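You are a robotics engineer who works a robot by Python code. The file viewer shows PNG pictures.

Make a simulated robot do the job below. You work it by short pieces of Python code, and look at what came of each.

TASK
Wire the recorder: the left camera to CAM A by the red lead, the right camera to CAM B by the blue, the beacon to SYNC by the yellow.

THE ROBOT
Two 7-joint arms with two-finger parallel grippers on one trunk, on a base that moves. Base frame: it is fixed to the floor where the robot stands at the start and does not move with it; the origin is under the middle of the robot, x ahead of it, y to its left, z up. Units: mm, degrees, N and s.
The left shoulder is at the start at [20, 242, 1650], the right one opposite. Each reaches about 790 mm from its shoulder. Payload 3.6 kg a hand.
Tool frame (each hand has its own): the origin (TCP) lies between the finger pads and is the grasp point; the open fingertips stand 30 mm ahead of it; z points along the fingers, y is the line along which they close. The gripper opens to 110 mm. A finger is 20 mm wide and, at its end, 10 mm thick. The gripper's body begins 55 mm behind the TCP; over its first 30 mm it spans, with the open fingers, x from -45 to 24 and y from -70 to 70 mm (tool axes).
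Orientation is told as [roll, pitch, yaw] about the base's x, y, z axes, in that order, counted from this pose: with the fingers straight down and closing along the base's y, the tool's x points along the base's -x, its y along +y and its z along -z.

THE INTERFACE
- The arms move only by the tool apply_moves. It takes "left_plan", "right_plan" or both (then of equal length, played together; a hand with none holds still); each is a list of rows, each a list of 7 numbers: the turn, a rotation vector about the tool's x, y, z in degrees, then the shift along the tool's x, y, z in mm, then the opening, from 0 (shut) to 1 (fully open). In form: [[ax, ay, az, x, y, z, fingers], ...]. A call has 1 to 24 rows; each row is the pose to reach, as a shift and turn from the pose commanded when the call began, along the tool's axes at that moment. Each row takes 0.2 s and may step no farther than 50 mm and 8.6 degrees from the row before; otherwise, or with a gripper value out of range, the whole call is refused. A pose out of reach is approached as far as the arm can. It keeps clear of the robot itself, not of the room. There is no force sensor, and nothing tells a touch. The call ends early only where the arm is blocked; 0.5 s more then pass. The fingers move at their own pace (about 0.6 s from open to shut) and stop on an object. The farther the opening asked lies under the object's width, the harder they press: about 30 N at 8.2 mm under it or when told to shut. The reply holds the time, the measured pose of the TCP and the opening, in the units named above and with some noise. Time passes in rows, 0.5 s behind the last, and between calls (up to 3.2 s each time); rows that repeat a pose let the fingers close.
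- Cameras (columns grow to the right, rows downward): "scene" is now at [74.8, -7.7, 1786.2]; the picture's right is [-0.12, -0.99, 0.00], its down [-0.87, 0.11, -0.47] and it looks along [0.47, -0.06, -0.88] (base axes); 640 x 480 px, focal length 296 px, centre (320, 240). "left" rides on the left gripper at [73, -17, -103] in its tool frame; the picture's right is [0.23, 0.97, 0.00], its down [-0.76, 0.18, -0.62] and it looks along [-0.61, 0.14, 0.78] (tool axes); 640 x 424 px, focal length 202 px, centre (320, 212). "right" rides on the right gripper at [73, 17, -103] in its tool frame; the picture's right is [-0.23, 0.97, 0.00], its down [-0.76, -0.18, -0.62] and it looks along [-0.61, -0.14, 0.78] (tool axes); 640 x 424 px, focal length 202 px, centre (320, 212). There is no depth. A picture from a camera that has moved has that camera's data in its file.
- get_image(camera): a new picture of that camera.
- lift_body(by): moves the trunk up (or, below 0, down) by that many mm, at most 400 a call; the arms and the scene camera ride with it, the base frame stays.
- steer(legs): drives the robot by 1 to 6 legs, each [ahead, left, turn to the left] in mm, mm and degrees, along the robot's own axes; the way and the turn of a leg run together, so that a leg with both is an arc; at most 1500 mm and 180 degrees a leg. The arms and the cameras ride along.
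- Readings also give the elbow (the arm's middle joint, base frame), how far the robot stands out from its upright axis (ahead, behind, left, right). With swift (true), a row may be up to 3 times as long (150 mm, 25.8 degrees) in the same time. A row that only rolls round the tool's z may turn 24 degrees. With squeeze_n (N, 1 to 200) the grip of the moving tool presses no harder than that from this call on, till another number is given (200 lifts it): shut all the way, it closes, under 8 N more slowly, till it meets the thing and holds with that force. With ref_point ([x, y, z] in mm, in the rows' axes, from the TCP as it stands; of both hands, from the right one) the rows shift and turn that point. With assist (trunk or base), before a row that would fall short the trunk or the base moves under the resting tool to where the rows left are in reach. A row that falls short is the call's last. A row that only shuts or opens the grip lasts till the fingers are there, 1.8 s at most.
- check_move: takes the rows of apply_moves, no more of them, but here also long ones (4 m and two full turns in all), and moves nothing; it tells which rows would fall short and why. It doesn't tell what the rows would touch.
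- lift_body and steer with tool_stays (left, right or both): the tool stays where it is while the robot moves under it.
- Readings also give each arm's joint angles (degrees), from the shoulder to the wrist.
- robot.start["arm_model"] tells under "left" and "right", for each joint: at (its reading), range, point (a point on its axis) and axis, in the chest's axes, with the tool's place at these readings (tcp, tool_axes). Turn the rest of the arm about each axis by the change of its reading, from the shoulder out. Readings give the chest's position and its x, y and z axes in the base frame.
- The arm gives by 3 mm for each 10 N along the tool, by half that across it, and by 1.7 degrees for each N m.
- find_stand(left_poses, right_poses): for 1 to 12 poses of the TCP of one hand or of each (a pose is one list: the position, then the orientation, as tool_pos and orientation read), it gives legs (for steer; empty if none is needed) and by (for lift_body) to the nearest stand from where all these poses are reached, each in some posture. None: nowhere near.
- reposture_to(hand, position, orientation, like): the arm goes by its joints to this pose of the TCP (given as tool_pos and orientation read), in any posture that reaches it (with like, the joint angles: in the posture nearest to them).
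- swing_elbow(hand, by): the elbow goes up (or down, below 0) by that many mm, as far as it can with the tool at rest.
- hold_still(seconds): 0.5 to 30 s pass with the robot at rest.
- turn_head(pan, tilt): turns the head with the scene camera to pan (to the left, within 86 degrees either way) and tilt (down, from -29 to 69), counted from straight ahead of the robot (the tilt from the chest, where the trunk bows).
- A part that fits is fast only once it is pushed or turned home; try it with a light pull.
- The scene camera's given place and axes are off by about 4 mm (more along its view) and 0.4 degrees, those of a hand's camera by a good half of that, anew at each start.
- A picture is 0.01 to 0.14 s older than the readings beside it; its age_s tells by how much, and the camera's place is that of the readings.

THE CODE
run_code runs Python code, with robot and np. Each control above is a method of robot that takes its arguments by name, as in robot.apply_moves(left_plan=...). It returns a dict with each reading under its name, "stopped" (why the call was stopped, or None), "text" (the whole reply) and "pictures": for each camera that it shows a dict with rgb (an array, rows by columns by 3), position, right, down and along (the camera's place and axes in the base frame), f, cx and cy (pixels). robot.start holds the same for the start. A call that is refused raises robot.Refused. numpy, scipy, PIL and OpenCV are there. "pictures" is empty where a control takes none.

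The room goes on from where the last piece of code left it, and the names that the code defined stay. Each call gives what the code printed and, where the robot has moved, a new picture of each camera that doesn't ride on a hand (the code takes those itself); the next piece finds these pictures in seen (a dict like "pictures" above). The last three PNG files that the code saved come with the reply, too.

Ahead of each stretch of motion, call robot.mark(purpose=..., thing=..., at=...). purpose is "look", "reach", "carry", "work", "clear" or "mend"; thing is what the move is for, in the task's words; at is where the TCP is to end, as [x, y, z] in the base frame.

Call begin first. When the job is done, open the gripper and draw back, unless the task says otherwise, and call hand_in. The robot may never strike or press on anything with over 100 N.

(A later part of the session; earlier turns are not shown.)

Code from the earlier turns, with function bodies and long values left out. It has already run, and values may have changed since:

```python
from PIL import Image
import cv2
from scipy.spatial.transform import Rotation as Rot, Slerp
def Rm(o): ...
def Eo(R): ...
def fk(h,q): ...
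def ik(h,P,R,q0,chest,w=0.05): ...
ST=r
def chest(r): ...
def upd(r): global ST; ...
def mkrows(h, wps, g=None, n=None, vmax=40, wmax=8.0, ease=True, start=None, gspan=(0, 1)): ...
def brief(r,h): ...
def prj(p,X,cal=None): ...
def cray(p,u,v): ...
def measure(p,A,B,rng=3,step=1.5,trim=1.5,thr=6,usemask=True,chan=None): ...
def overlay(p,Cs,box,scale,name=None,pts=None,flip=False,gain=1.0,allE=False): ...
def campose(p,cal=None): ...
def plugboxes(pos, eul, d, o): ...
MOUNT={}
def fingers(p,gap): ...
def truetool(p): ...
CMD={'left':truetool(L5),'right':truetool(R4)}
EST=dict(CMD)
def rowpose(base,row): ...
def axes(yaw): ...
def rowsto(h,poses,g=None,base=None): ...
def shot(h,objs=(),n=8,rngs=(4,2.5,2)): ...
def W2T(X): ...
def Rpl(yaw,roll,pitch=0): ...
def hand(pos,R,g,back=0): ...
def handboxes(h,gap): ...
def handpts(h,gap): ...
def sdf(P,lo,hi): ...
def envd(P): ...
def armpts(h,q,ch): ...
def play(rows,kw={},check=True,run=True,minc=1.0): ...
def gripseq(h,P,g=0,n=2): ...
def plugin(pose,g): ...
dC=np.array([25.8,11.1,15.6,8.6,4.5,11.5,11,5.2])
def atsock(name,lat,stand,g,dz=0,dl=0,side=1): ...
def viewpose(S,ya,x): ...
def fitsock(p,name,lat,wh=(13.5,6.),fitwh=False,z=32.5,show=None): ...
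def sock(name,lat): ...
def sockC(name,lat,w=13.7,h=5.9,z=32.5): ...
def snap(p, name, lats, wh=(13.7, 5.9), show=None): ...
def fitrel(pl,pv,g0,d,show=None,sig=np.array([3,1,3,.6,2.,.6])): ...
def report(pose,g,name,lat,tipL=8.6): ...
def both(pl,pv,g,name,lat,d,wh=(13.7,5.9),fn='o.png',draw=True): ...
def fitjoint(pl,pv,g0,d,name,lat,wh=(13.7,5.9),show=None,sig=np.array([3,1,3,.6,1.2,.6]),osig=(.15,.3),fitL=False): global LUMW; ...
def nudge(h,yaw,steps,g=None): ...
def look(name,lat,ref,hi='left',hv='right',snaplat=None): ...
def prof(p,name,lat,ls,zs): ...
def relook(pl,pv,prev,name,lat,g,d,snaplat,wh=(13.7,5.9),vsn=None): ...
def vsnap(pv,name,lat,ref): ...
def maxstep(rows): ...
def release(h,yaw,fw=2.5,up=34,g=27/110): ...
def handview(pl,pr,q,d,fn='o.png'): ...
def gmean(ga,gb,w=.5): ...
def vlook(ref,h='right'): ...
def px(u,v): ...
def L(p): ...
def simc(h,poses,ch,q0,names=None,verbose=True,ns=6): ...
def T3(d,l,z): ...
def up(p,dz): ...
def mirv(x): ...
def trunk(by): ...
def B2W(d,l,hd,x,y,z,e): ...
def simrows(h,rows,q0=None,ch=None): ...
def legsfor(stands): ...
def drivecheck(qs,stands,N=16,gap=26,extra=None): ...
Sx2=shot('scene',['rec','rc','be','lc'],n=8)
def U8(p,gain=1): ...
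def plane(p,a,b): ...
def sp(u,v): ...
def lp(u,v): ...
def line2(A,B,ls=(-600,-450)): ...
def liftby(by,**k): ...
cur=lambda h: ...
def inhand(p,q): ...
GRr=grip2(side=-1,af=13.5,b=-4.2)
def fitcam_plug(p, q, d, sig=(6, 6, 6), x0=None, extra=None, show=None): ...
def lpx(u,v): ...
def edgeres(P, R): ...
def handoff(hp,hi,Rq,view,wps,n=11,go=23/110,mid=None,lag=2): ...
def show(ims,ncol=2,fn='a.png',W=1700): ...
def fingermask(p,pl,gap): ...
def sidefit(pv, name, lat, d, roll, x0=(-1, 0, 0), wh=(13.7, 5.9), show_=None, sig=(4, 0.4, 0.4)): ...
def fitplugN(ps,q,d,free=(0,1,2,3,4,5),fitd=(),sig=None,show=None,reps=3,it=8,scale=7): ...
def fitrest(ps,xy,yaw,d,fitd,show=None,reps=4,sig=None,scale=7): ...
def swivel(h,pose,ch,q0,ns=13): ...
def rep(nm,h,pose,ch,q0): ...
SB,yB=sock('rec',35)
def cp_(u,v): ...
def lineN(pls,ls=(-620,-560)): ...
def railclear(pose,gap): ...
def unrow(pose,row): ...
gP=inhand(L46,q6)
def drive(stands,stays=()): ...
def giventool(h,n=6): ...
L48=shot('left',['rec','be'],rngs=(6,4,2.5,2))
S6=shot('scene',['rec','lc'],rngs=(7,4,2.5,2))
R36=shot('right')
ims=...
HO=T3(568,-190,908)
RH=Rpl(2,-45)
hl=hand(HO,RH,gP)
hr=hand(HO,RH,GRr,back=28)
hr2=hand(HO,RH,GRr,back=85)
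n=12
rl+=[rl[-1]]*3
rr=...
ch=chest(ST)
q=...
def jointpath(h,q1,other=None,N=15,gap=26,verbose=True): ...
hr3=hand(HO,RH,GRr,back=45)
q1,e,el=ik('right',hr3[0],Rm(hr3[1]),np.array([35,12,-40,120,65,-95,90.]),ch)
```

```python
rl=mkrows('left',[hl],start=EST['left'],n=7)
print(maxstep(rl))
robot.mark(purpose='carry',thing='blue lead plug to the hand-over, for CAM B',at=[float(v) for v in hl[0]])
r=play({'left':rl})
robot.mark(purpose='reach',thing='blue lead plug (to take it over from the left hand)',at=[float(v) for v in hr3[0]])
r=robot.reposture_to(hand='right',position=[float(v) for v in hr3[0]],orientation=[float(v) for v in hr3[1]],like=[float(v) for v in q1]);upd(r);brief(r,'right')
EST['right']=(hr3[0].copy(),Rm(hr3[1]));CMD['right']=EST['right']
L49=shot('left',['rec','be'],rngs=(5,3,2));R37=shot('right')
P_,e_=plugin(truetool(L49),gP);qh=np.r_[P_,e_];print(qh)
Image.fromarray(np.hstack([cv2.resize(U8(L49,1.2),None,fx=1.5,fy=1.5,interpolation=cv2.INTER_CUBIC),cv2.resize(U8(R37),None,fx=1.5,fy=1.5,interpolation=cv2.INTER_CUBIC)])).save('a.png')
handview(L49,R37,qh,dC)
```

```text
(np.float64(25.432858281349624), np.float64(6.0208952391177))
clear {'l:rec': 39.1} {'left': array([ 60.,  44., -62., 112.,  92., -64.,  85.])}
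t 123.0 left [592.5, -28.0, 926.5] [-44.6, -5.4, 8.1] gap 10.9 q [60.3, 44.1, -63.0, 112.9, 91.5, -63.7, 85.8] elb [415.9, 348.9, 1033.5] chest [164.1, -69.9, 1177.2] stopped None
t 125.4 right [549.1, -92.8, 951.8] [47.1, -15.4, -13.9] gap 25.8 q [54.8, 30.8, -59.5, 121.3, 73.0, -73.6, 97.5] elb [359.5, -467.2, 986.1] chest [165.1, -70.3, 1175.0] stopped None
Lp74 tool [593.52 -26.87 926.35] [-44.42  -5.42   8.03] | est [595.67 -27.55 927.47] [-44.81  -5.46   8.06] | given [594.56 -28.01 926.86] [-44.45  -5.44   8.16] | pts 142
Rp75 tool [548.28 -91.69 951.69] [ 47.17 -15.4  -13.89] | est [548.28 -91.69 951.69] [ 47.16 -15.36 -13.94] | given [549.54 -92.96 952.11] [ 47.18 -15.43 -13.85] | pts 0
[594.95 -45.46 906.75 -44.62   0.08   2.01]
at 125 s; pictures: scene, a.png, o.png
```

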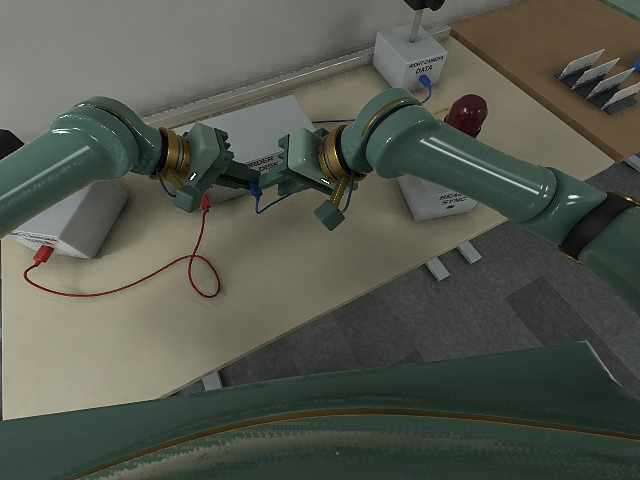

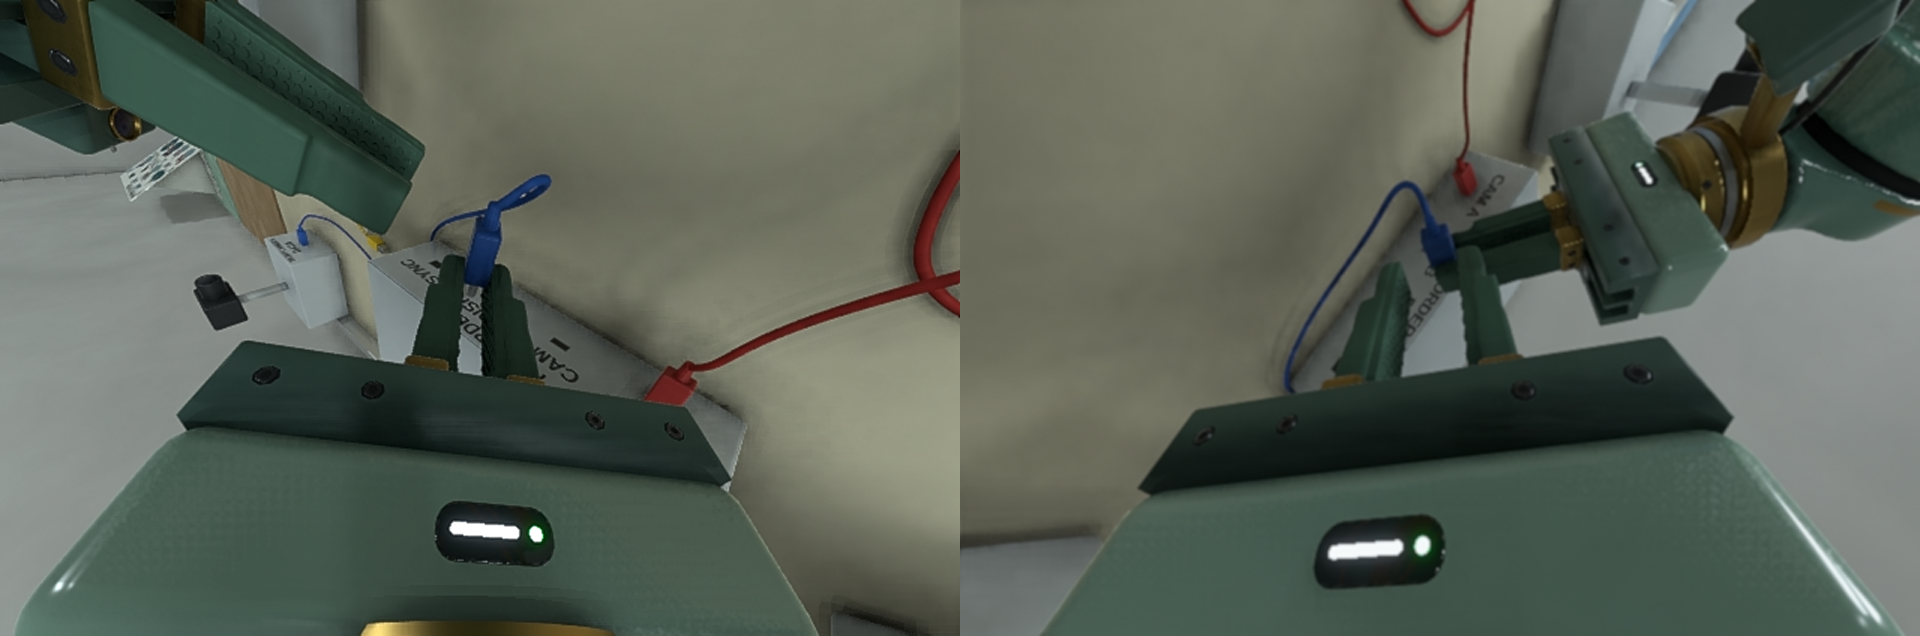

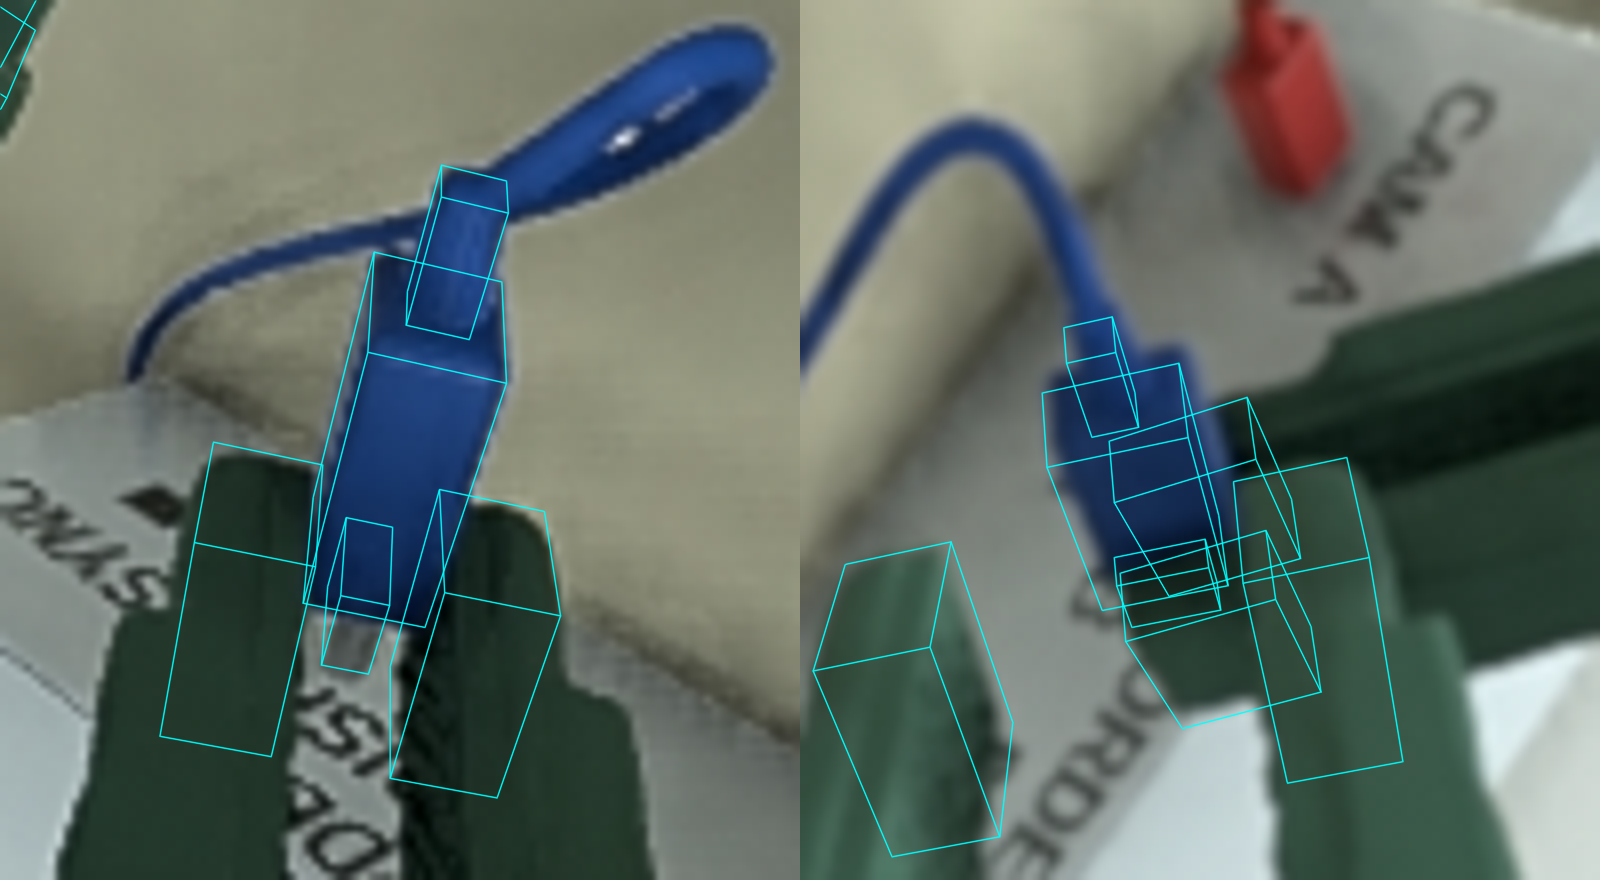

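```python
def fingeredges(pv,P,R,gap,rng=5):
    # silhouette edges of the other hand's near finger in picture pv (end edge, plug-side edge)
    o=campose(pv)[0];s=np.sign((o-P)@R[:,1]);y=s*(gap/2+10);E=[]
    for A,B_ in [([-7,y,30],[7,y,30]),([-10,y,6],[-10,y,26])]:
        pts=measure(pv,P+R@np.array(A),P+R@np.array(B_),rng=rng,trim=1,thr=7,step=2);E.append((np.array(A,float),np.array(B_,float),pts))
    return E
def edgefun(pv,E,sd=.5):
    def f(P,R):
        out=[]
        for A,B_,pts in E:
            if len(pts)<3: continue
            a,b=prj(pv,P+R@A),prj(pv,P+R@B_);t=(b-a)/np.linalg.norm(b-a);d=t[0]*(pts[:,1]-a[1])-t[1]*(pts[:,0]-a[0]);out.append(np.median(d)*1.5/sd)
        return np.array(out)
    return f
Pt,Rt=truetool(R37);E=fingeredges(L49,Pt,Rt,ST['right_finger_gap']);ef=edgefun(L49,E);print([len(e[2]) for e in E],ef(Pt,Rt))
o,Rc=campose(R37);dist_=(qh[:3]-o)@Rc[:,2]
x=fitcam_plug(R37,qh,dC,x0=-(Rc[:,0]*8/8-Rc[:,1]*17/8)*dist_/202,extra=ef);print(ef(*truetool(R37)))
def handview2(pl,pr,q,d,fn='o.png',w=(80,90,50,35),s=6):
    ims=[]
    for P in (pl,pr):
        c=prj(P,q[:3]).astype(int);a,b=(w[0],w[2]) if P is pl else (w[2],w[0])
        if pl['cam']=='left' and not FLIP[0]: a,b=b,a
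        ims.append(overlay(P,plugboxes(q[:3],q[3:],d,campose(P)[0])+fingers(pl,ST['left_finger_gap'])+fingers(pr,ST['right_finger_gap']),(c[0]-a,c[1]-w[1],c[0]+b,c[1]+w[3]),s,gain=1.6))
    Image.fromarray(np.hstack(ims)).save(fn)
FLIP=[True]
handview2(L49,R37,qh,dC)
def bluemask(p): a=p['rgbf'];return (a[...,2]>1.35*a[...,1])&(a[...,2]>1.8*a[...,0])&(a[...,2]>25)
mR=bluemask(R37);Rq=Rpl(qh[5],qh[3],qh[4])
for u,v in [(548,180),(520,203),(470,213),(450,220),(436,232)]:
    o,d=cray(L49,u/1.5,v/1.5);d=d/np.linalg.norm(d);ts=np.arange(60,300,1.);X=o+ts[:,None]*d;uv=prj(R37,X).astype(int)
    ok=(uv[:,0]>=0)&(uv[:,0]<640)&(uv[:,1]>=0)&(uv[:,1]<424);hit=np.zeros(len(ts),bool);hit[ok]=mR[uv[ok,1],uv[ok,0]]
    idx=np.where(hit)[0]
    print((u,v),[np.round(Rq.T@(X[gp].mean(0)-qh[:3])) for gp in np.split(idx,np.where(np.diff(idx)>1)[0]+1) if len(gp)])
```

```text
[0, 0] []
hand shift [-0.07 -3.29  1.91] sd [1.4  0.94 1.19] rms 3.20
[]
(548, 180) [array([-47.,  20., -12.]), array([-46.,  21., -16.])]
(520, 203) [array([-39.,  10.,  -2.]), array([-22.,  19., -41.])]
(470, 213) [array([-31.,  -9.,   1.]), array([  23.,   -3., -104.])]
(450, 220) [array([-28., -17.,   4.]), array([  53.,  -17., -140.])]
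(436, 232) [array([-24., -22.,   9.])]
at 125 s; pictures: o.png
```

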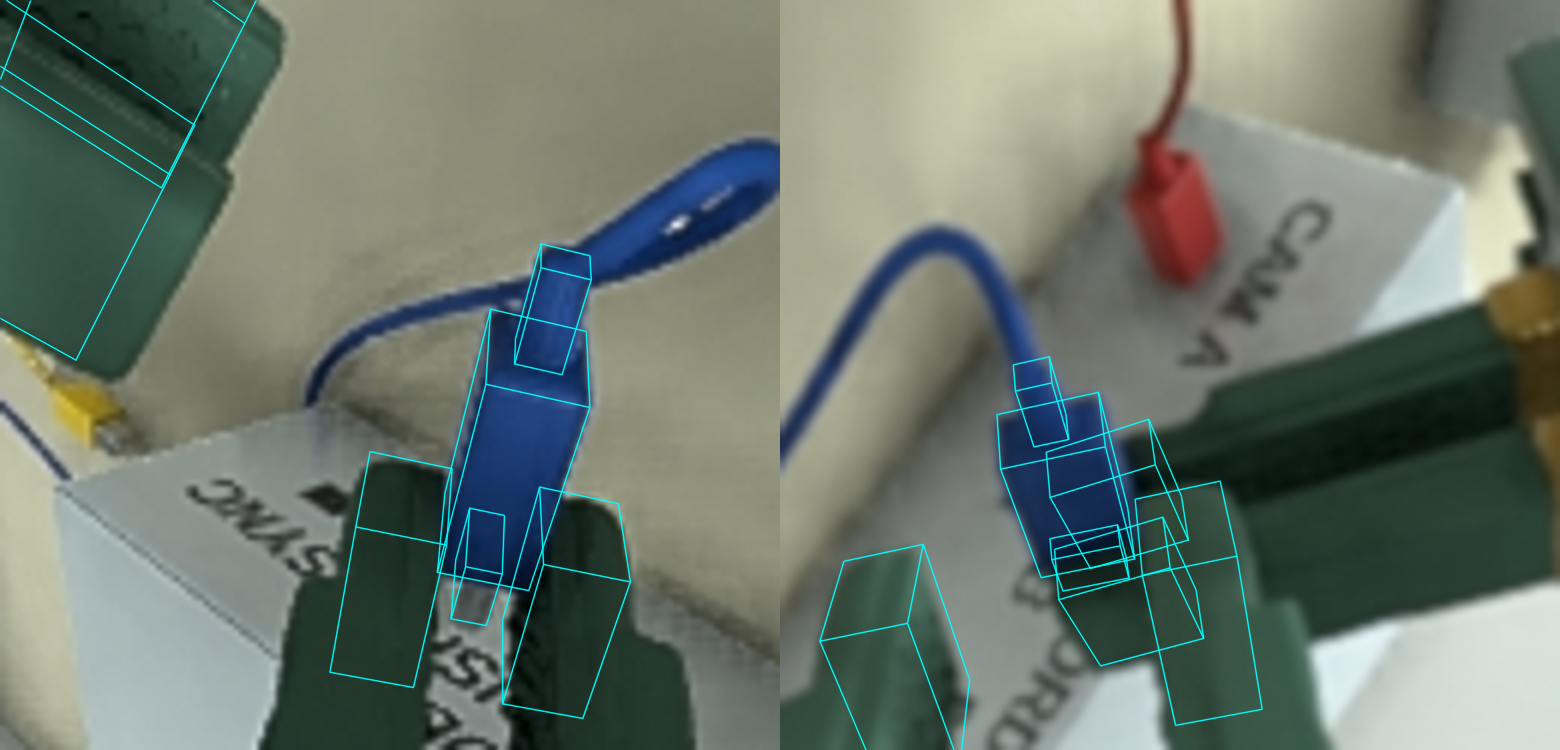

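```python
c=prj(L49,qh[:3]).astype(int)
def mp(*uv): return np.array([[c[0]-80+u/6,c[1]-90+v/6] for u,v in uv])
Pt,Rt=truetool(R37);s=np.sign((campose(L49)[0]-Pt)@Rt[:,1]);y=s*(ST['right_finger_gap']/2+10)
E=[(np.array([-7,y,30.]),np.array([7,y,30.]),mp((222,207),(181,279),(140,350))),(np.array([-10,y,6.]),np.array([-10,y,26.]),mp((0,328),(40,348),(80,368)))]
ef=edgefun(L49,E,sd=.3);print(ef(Pt,Rt))
x=fitcam_plug(R37,qh,dC,extra=ef);print(ef(*truetool(R37)),truetool(R37)[0])
handview2(L49,R37,qh,dC)
```

```text
[47.38  5.66]
hand shift [ 2.68  2.23 -2.94] sd [0.13 0.11 0.1 ] rms 3.20
[ 0.16 -0.48] [550.89 -92.76 950.65]
at 125 s; pictures: o.png
```

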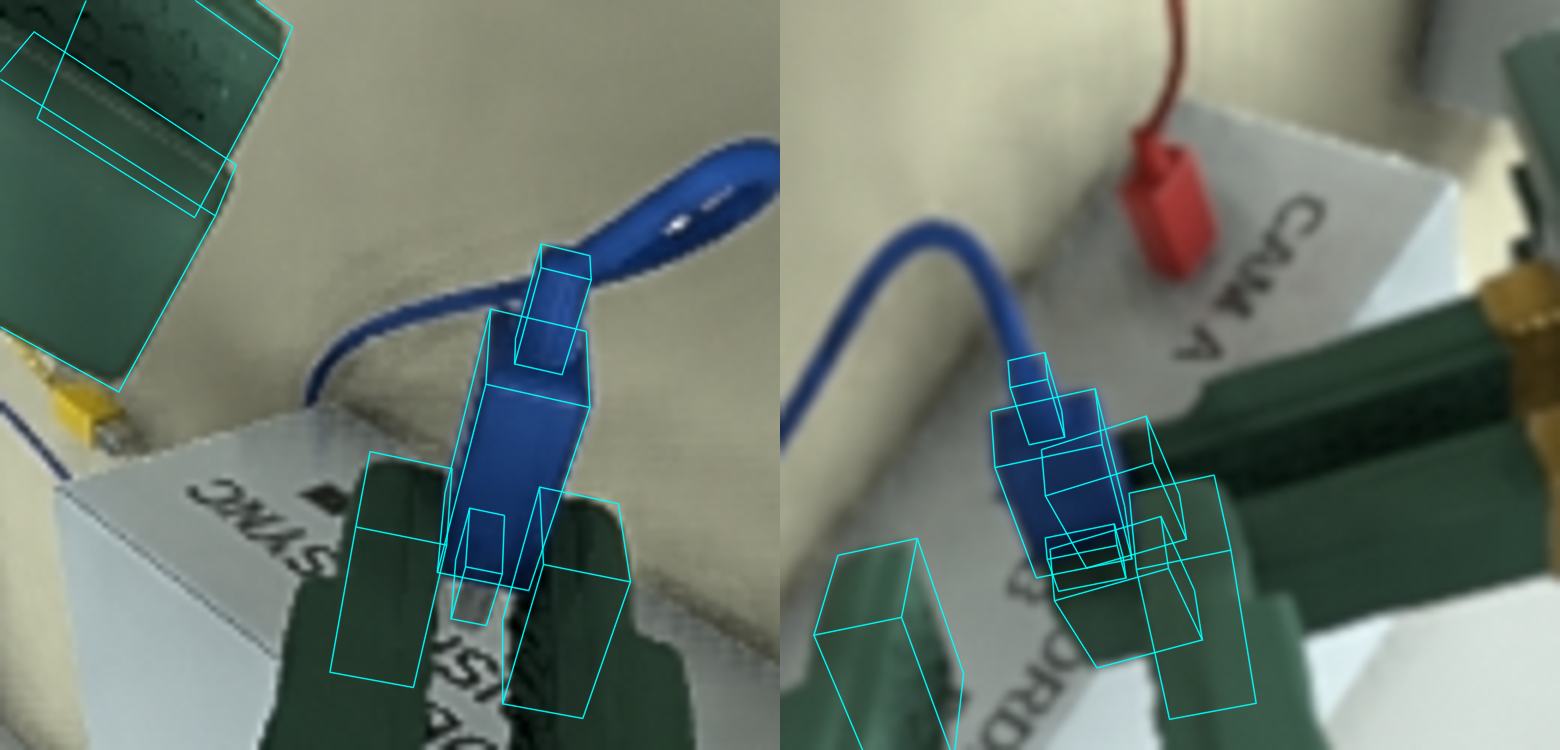

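```python
EST['left']=truetool(L49);EST['right']=truetool(R37)
PG=hand(qh[:3],Rq,GRr)
print(EST['right'][1].T@(PG[0]-EST['right'][0]))
robot.mark(purpose='reach',thing='blue lead plug (taken over from the left hand)',at=[float(v) for v in PG[0]])
r=play({'right':gripseq('right',PG,n=4)},minc=0.3)
L50=shot('left');R38=shot('right')
handview(L50,R38,qh,dC)
gR=(GRr[0]+[-1.0,-.7,0],GRr[1])
P23=atsock('rec',35,23,gR,dz=0.5,side=-1)
VP=viewpose(SB,yB,[-25,172,50,2,20,14])
Pr=cur('right');P55=atsock('rec',35,50,gR,dz=25,dl=-6,side=-1);P55=(P55[0],P55[1]*.72+Pr[1]*.28)
rows=handoff('left','right',Rq,VP,[P55,P23],n=10,lag=2)
print([maxstep(v) for v in rows.values()]);play(rows,run=False)
simc('right',[Pr,P55,P23,atsock('rec',35,-8,gR,side=-1)],chest(ST),ST['right_joint angles']);
```

```text
[ 4.93  1.17 44.69]
clear {'hands': 1.9} {'right': array([ 53.,  25., -62., 114.,  67., -70.,  95.])}
t 127.1 right [559.3, -59.7, 920.5] [47.7, -15.3, -13.8] gap 16.2 q [52.3, 24.6, -61.7, 114.3, 67.1, -70.2, 94.5] elb [362.4, -435.2, 966.4] chest [164.8, -70.2, 1175.1] stopped None
Lp76 tool [593.52 -26.87 926.35] [-44.47  -5.43   8.12] | est [593.52 -26.87 926.35] [-44.42  -5.42   8.03] | given [594.39 -28.36 926.82] [-44.5   -5.44   8.19] | pts 0
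Rp77 tool [561.94 -60.91 920.88] [ 47.55 -15.23 -13.95] | est [561.94 -60.91 920.88] [ 47.52 -15.18 -14.03] | given [561.33 -60.92 918.97] [ 47.58 -15.26 -13.89] | pts 0
[(np.float64(22.741766865371797), np.float64(4.899640653774534)), (np.float64(14.757453557100874), np.float64(5.634523960266704))]
clear {'l:table': 52.4, 'l:rec': 16.6, 'l:lc': 46.2, 'r:table': 28.0, 'r:rec': 38.5, 'hands': 6.5} {'left': array([ 60.,  64., -67., 124.,  77., -84., 106.]), 'right': array([  70.,    0.,  -82.,   85.,   73., -103.,   96.])}
13 every row is in reach
   r 0      [ 530. -196.] z921 [ 48. -15. -14.] q [ 53.  25. -62. 114.  67. -70.  95.] err 0 elb [ 250. -513.] 968 clr 80 be
   r 1      [ 551. -168.] z884 [ 13. -20.   5.] q [ 68.   8. -77.  98.  76. -99. 100.] err 0 elb [ 334. -447.] 1016 clr 66 be
   r 2      [ 578. -162.] z859 [ -0. -22.  13.] q [  70.    0.  -82.   85.   73. -103.   96.] err 0 elb [ 353. -405.] 1025 clr 73 be
   r 3      [ 609. -163.] z859 [ -0. -22.  13.] q [ 71.  -3. -80.  76.  72. -98.  89.] err 0 elb [ 360. -389.] 1033 clr 85 be
at 127 s; pictures: scene, o.png
```

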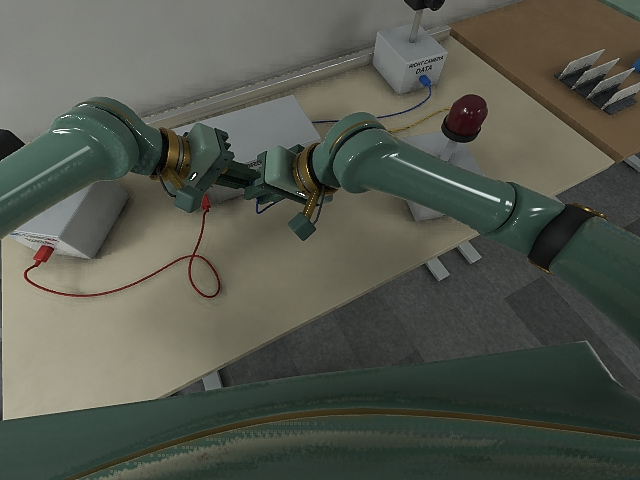

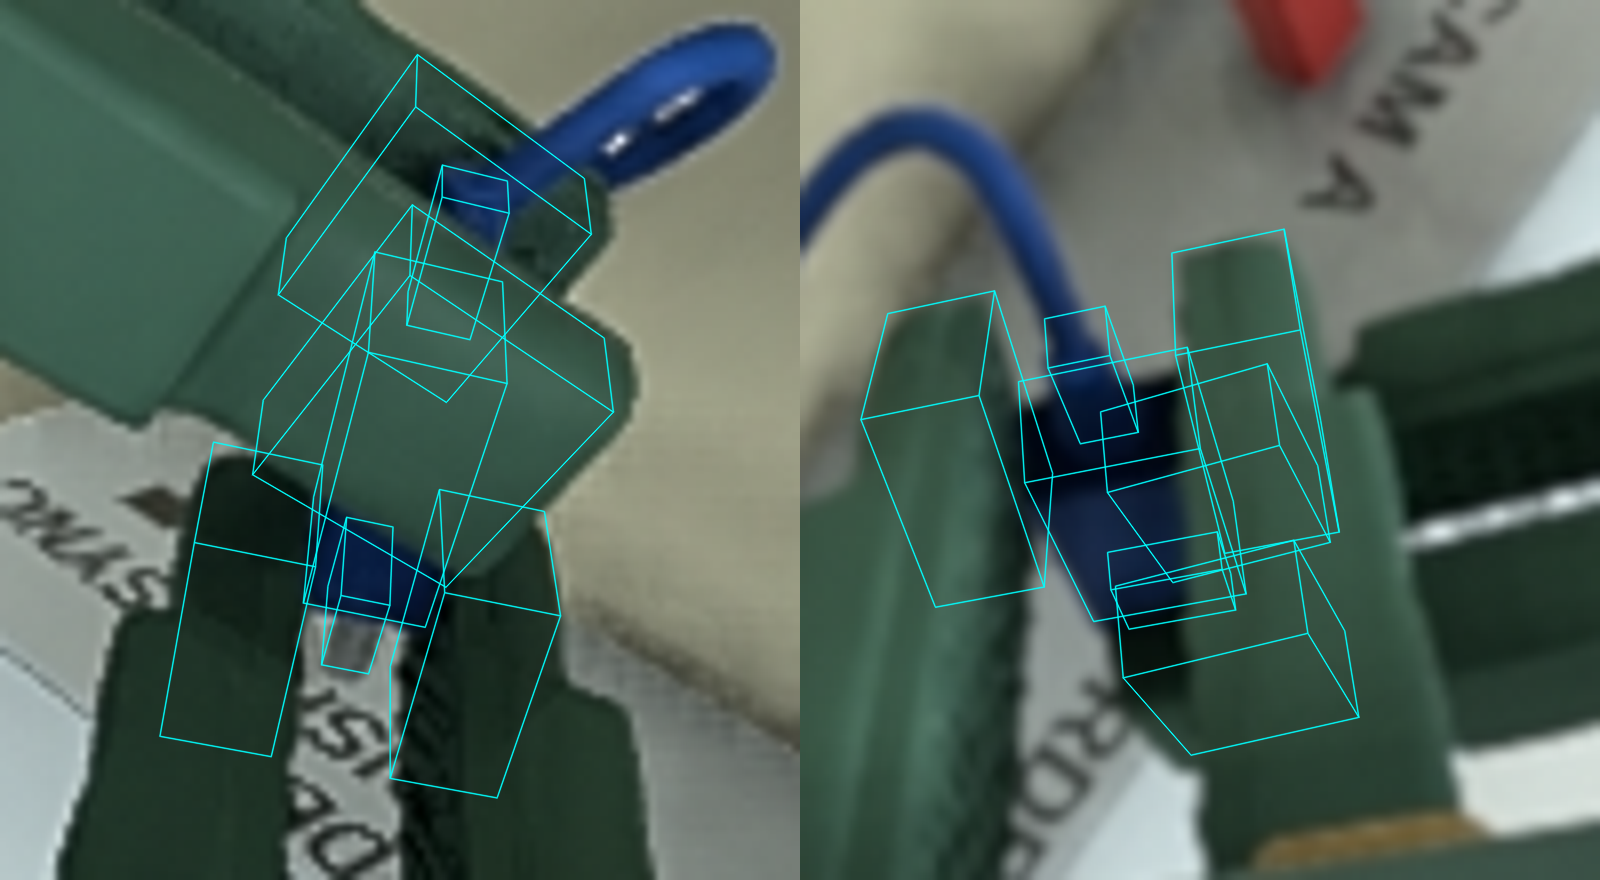

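```python
gR=(np.array([-35.3,-18.8,0]),GRr[1])
P23=atsock('rec',35,23,gR,dz=0.5,side=-1)
VP=viewpose(SB,yB,[-32,172,52,2,20,14])
P55=atsock('rec',35,50,gR,dz=25,dl=-6,side=-1);P55=(P55[0],P55[1]*.72+Pr[1]*.28)
rows=handoff('left','right',Rq,VP,[P55,P23],n=10,lag=2)
robot.mark(purpose='carry',thing='blue lead plug to CAM B',at=[float(v) for v in P23[0]])
r=play(rows)
L51=shot('left',['rec']);R39=shot('right',['rec'])
Image.fromarray(np.hstack([cv2.resize(U8(L51,1.2),None,fx=1.5,fy=1.5,interpolation=cv2.INTER_CUBIC),cv2.resize(U8(R39),None,fx=1.5,fy=1.5,interpolation=cv2.INTER_CUBIC)])).save('a.png')
both(R39,L51,gR,'rec',35,dC)
```

```text
clear {'l:table': 54.4, 'l:rec': 21.5, 'l:lc': 51.8, 'r:table': 26.0, 'r:rec': 39.3, 'hands': 6.5} {'left': array([ 60.,  64., -67., 125.,  76., -85., 108.]), 'right': array([  70.,    0.,  -82.,   85.,   72., -103.,   96.])}
t 130.6 left [588.2, 155.7, 889.3] [-15.2, -19.5, 20.1] gap 22.8 q [60.0, 63.8, -67.4, 125.0, 76.1, -84.6, 107.8] elb [359.7, 423.1, 1079.0] chest [164.8, -70.1, 1175.1] stopped None
t 130.6 right [596.2, -18.9, 858.4] [0.0, -22.1, 12.7] gap 16.2 q [70.0, 0.4, -82.1, 85.9, 72.5, -102.8, 96.8] elb [438.7, -310.4, 1026.1] chest [164.8, -70.1, 1175.1] stopped None
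Lp78 tool [589.3  156.23 889.73] [-15.08 -19.3   19.92] | est [587.28 156.6  889.89] [-14.86 -19.38  19.74] | given [588.95 156.46 890.42] [-15.26 -19.41  20.1 ] | pts 167
Rp79 tool [597.96 -16.83 858.17] [  0.05 -22.07  12.66] | est [599.45 -16.98 857.19] [ -0.  -22.   12.7] | given [598.23 -18.41 857.19] [  0.05 -22.03  12.66] | pts 91
at 131 s; pictures: scene, a.png, o.png
```

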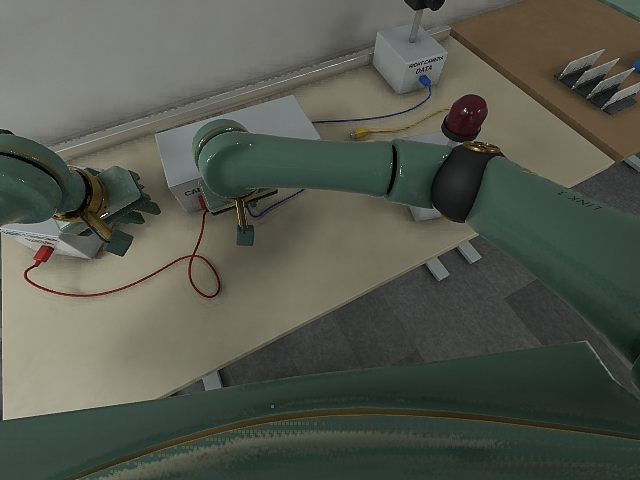

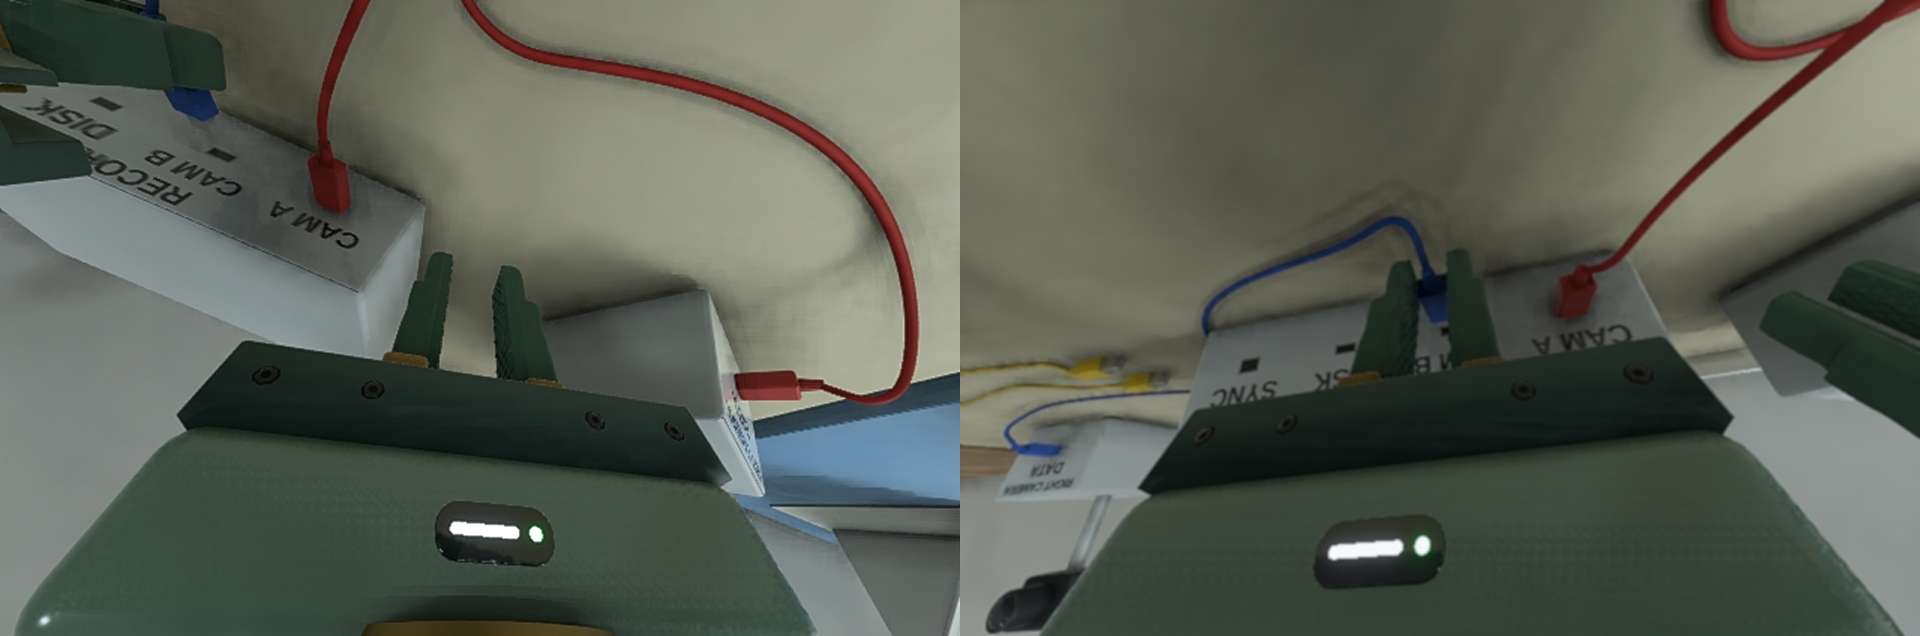

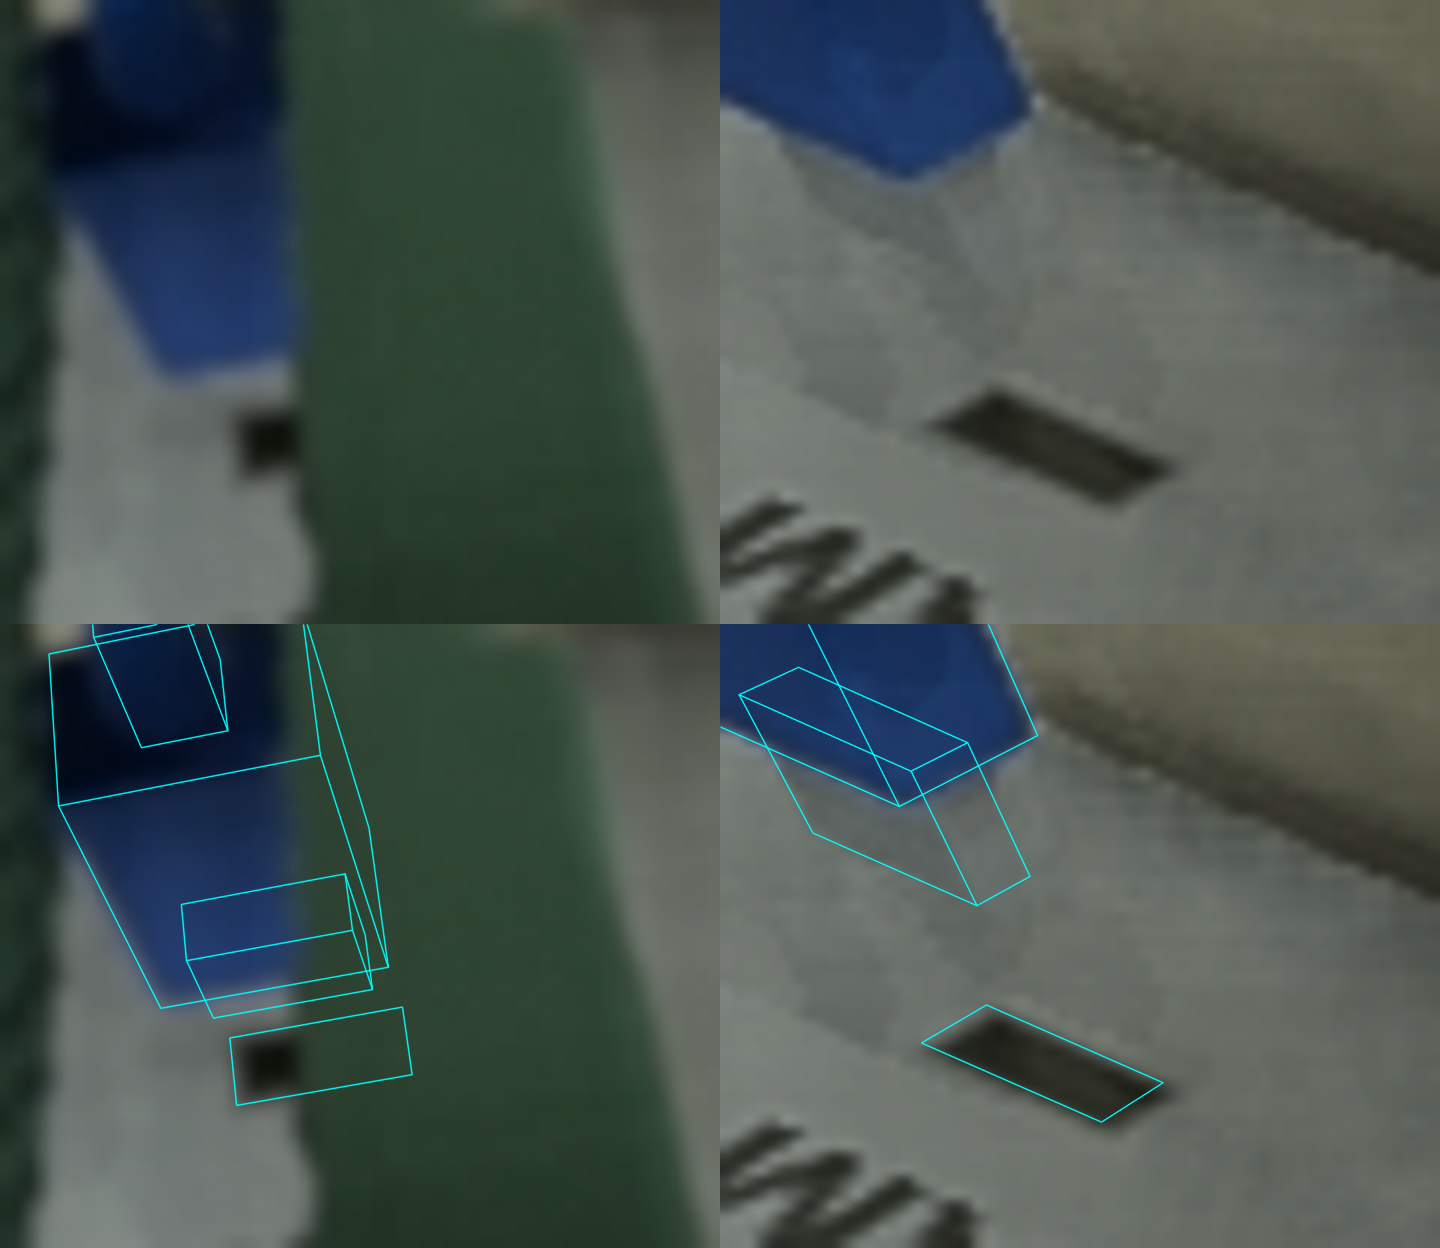

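```python
a_,l_=axes(yB)
snap(L51,'rec',[35]);snap(L51,'rec',[35])
sh=[]
g1=fitjoint(R39,L51,gR,dC,'rec',35,show=sh,sig=np.array([3,1.,3,.6,2.0,.6]),osig=(.6,.2),fitL=True)
print(g1[0],Eo(g1[1]));v=report(truetool(R39),g1,'rec',35)
assert abs(v[1])<2.5 and abs(v[2])<3.5 and -27<v[0]<-18
EST['right']=truetool(R39);EST['left']=truetool(L51)
P11=atsock('rec',35,11.8,g1,dz=0.3,side=-1)
robot.mark(purpose='carry',thing='blue lead plug to CAM B',at=[float(v) for v in P11[0]])
r=play({'right':mkrows('right',[P11],start=EST['right'],n=2,ease=False)})
R40=shot('right',['rec']);L52=vlook(L51,'left')
sh=[]
g2=fitjoint(R40,L52,g1,dC,'rec',35,show=sh,sig=np.array([2,1.,2,.4,.8,.4]),osig=(.8,.3),fitL=True)
report(truetool(R40),g2,'rec',35);report(truetool(R40),g1,'rec',35)
show(sh)
```

```text
Lp78 rec 35 socket d(lat,z),w,h [ 1.12  0.46 13.7   5.9 ] sd [0.25 0.16] rms 3.0
Lp78 rec 35 socket d(lat,z),w,h [ 0.  -0.  13.7  5.9] sd [0.25 0.16] rms 3.1
joint [-0.27 -0.49 -0.43  0.06  1.69  0.33  0.31 -0.15 -0.04 -0.12  0.29] sd [0.22 0.27 0.24 0.48 0.43 0.36] rms 3.78
[-35.58 -18.19   0.71] [ 89.82   0.28 -23.69]
body front (along,left,up) [-24.68  -0.02   1.09] tip [-16.08   0.02   0.85] roll,pitch,yaw [-89.89   1.61   0.3 ]
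clear {'r:table': 25.3, 'r:rec': 27.6, 'hands': 56.9} {'right': array([  70.,   -1.,  -82.,   83.,   70., -100.,   95.])}
t 131.5 right [606.9, -14.3, 857.0] [0.2, -23.5, 12.3] gap 16.2 q [70.0, -0.4, -81.9, 83.5, 70.1, -100.3, 95.0] elb [440.4, -306.7, 1023.1] chest [164.7, -70.1, 1175.1] stopped None
Rp80 tool [608.96 -13.7  856.65] [  0.15 -23.6   12.34] | est [609.95 -13.88 856.38] [ -0.06 -23.69  12.4 ] | given [611.43 -14.61 856.08] [  0.23 -23.44  12.35] | pts 128
joint [ 0.2   0.2  -0.34 -0.03 -0.43 -0.01  0.12  0.35  0.06 -0.15  0.42] sd [0.29 0.28 0.27 0.37 0.37 0.3 ] rms 3.55
body front (along,left,up) [-12.56   0.67   0.18] tip [-3.96  0.67  0.23] roll,pitch,yaw [-89.84  -0.35   0.01]
body front (along,left,up) [-12.76   0.47   0.51] tip [-4.16  0.47  0.5 ] roll,pitch,yaw [-89.81   0.08   0.02]
at 131 s; pictures: scene, a.png
```

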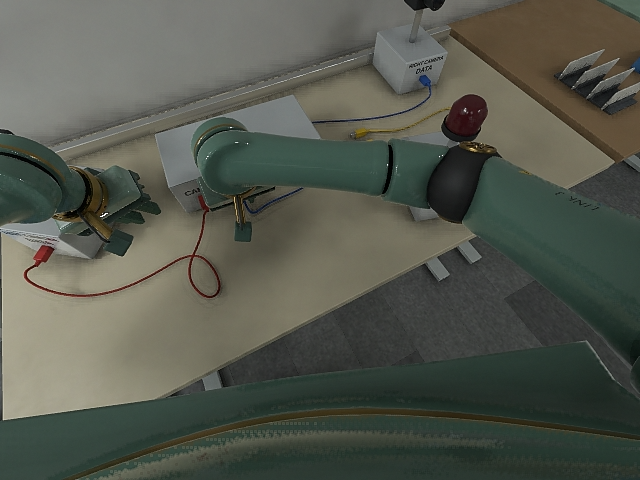

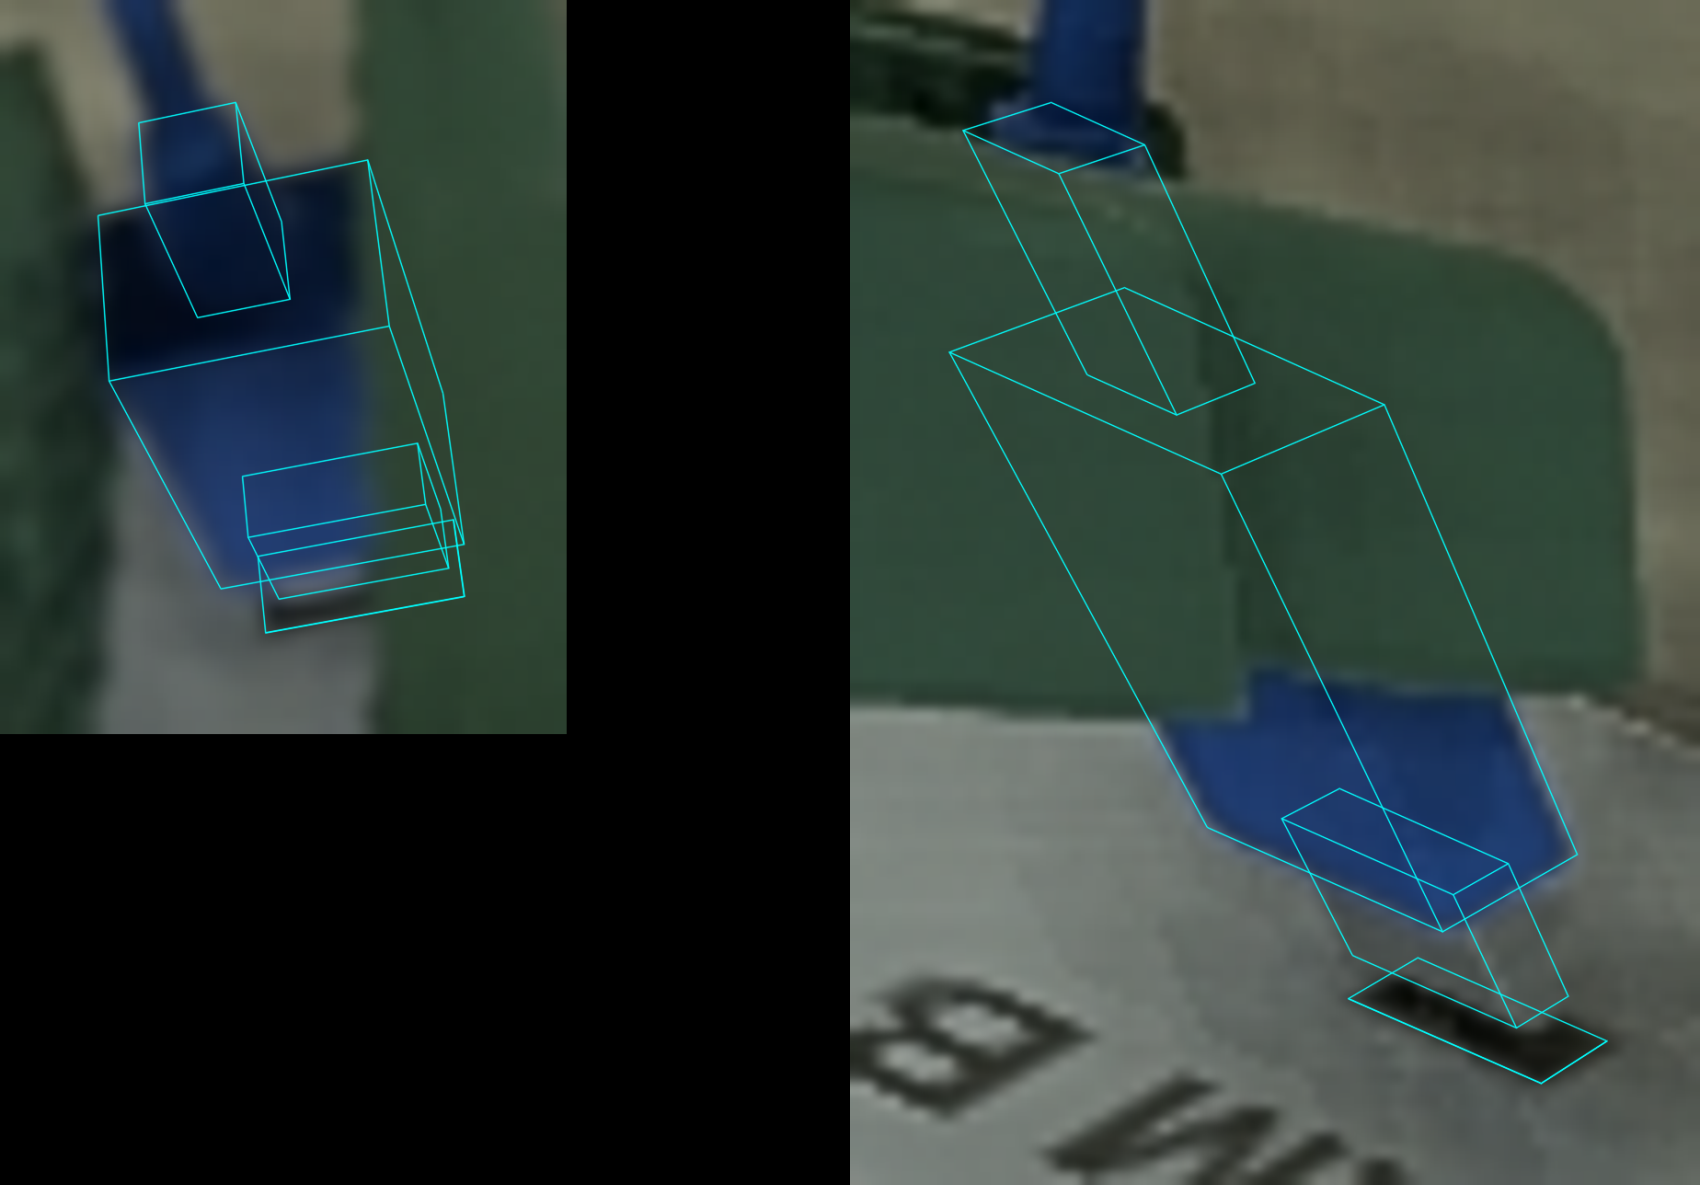

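```python
EST['right']=truetool(R40)
gD=gmean(g1,g2,.7)
poses=[atsock('rec',35,s,gD,dz=dz,dl=dl,side=-1) for s,dz,dl in [(10.8,.1,0),(7,.2,0),(2,.2,0)]]
robot.mark(purpose='work',thing='blue lead plug into CAM B',at=[float(v) for v in poses[-1][0]])
r=play({'right':rowsto('right',poses)})
L53=shot('left',['rec'])
sh=[]
x=sidefit(L53,'rec',35,dC,-90,x0=(-6,0,0),show_=sh)
if x[0]>-7.2:
    Pend=EST['right'][0]+a_*9.3
    robot.mark(purpose='work',thing='blue lead plug pressed home in CAM B',at=[float(v) for v in Pend])
    r=play({'right':nudge('right',yB,[(3,0,0),(6,0,0),(9.3,0,0)])})
    L54=shot('left',['rec']);R41=shot('right',['rec'],rngs=(9,4,2.5,2))
    sidefit(L54,'rec',35,dC,-90,show_=sh);report(truetool(R41),gD,'rec',35)
show(sh)
```

```text
clear {'r:table': 25.5, 'r:rec': 17.9, 'hands': 57.0} {'right': array([ 71.,  -2., -81.,  80.,  70., -99.,  93.])}
t 132.4 right [616.0, -13.7, 855.5] [-0.3, -22.5, 12.6] gap 16.2 q [70.5, -1.7, -81.4, 79.9, 70.9, -99.6, 92.5] elb [441.3, -298.7, 1031.2] chest [162.6, -69.8, 1176.5] stopped None
Lp81 tool [589.14 155.71 889.84] [-15.19 -19.32  19.99] | est [588.87 155.67 889.76] [-15.08 -19.3   19.92] | given [589.21 154.36 890.37] [-15.27 -19.44  20.04] | pts 146
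side fit: body front (along,left,up) [-4.22  0.11 -0.14] sd [0.23 0.12 0.12]
clear {'r:table': 25.6, 'r:rec': 8.6, 'hands': 57.0} {'right': array([ 71.,  -3., -81.,  77.,  70., -97.,  90.])}
t 133.4 right [620.9, -11.7, 855.8] [-0.3, -22.2, 12.5] gap 16.2 q [70.8, -2.6, -81.0, 77.6, 71.2, -98.9, 91.0] elb [441.2, -293.0, 1027.5] chest [160.3, -70.3, 1176.5] stopped None
Lp82 tool [588.39 155.41 890.06] [-15.24 -19.38  19.91] | est [588.87 155.67 889.76] [-15.08 -19.3   19.92] | given [589.02 154.95 891.09] [-15.34 -19.55  19.97] | pts 154
Rp83 tool [621.92 -10.8  855.61] [ -0.79 -22.52  12.65] | est [628.58  -9.84 856.71] [ -0.04 -23.38  12.4 ] | given [622.83 -11.54 855.96] [ -0.33 -22.17  12.44] | pts 147
side fit: body front (along,left,up) [ 0.15  0.07 -0.07] sd [0.31 0.13 0.12]
body front (along,left,up) [ 0.31  0.28 -1.42] tip [ 8.91  0.27 -1.55] roll,pitch,yaw [-90.69   0.86  -0.04]
at 133 s; pictures: scene, a.png
```

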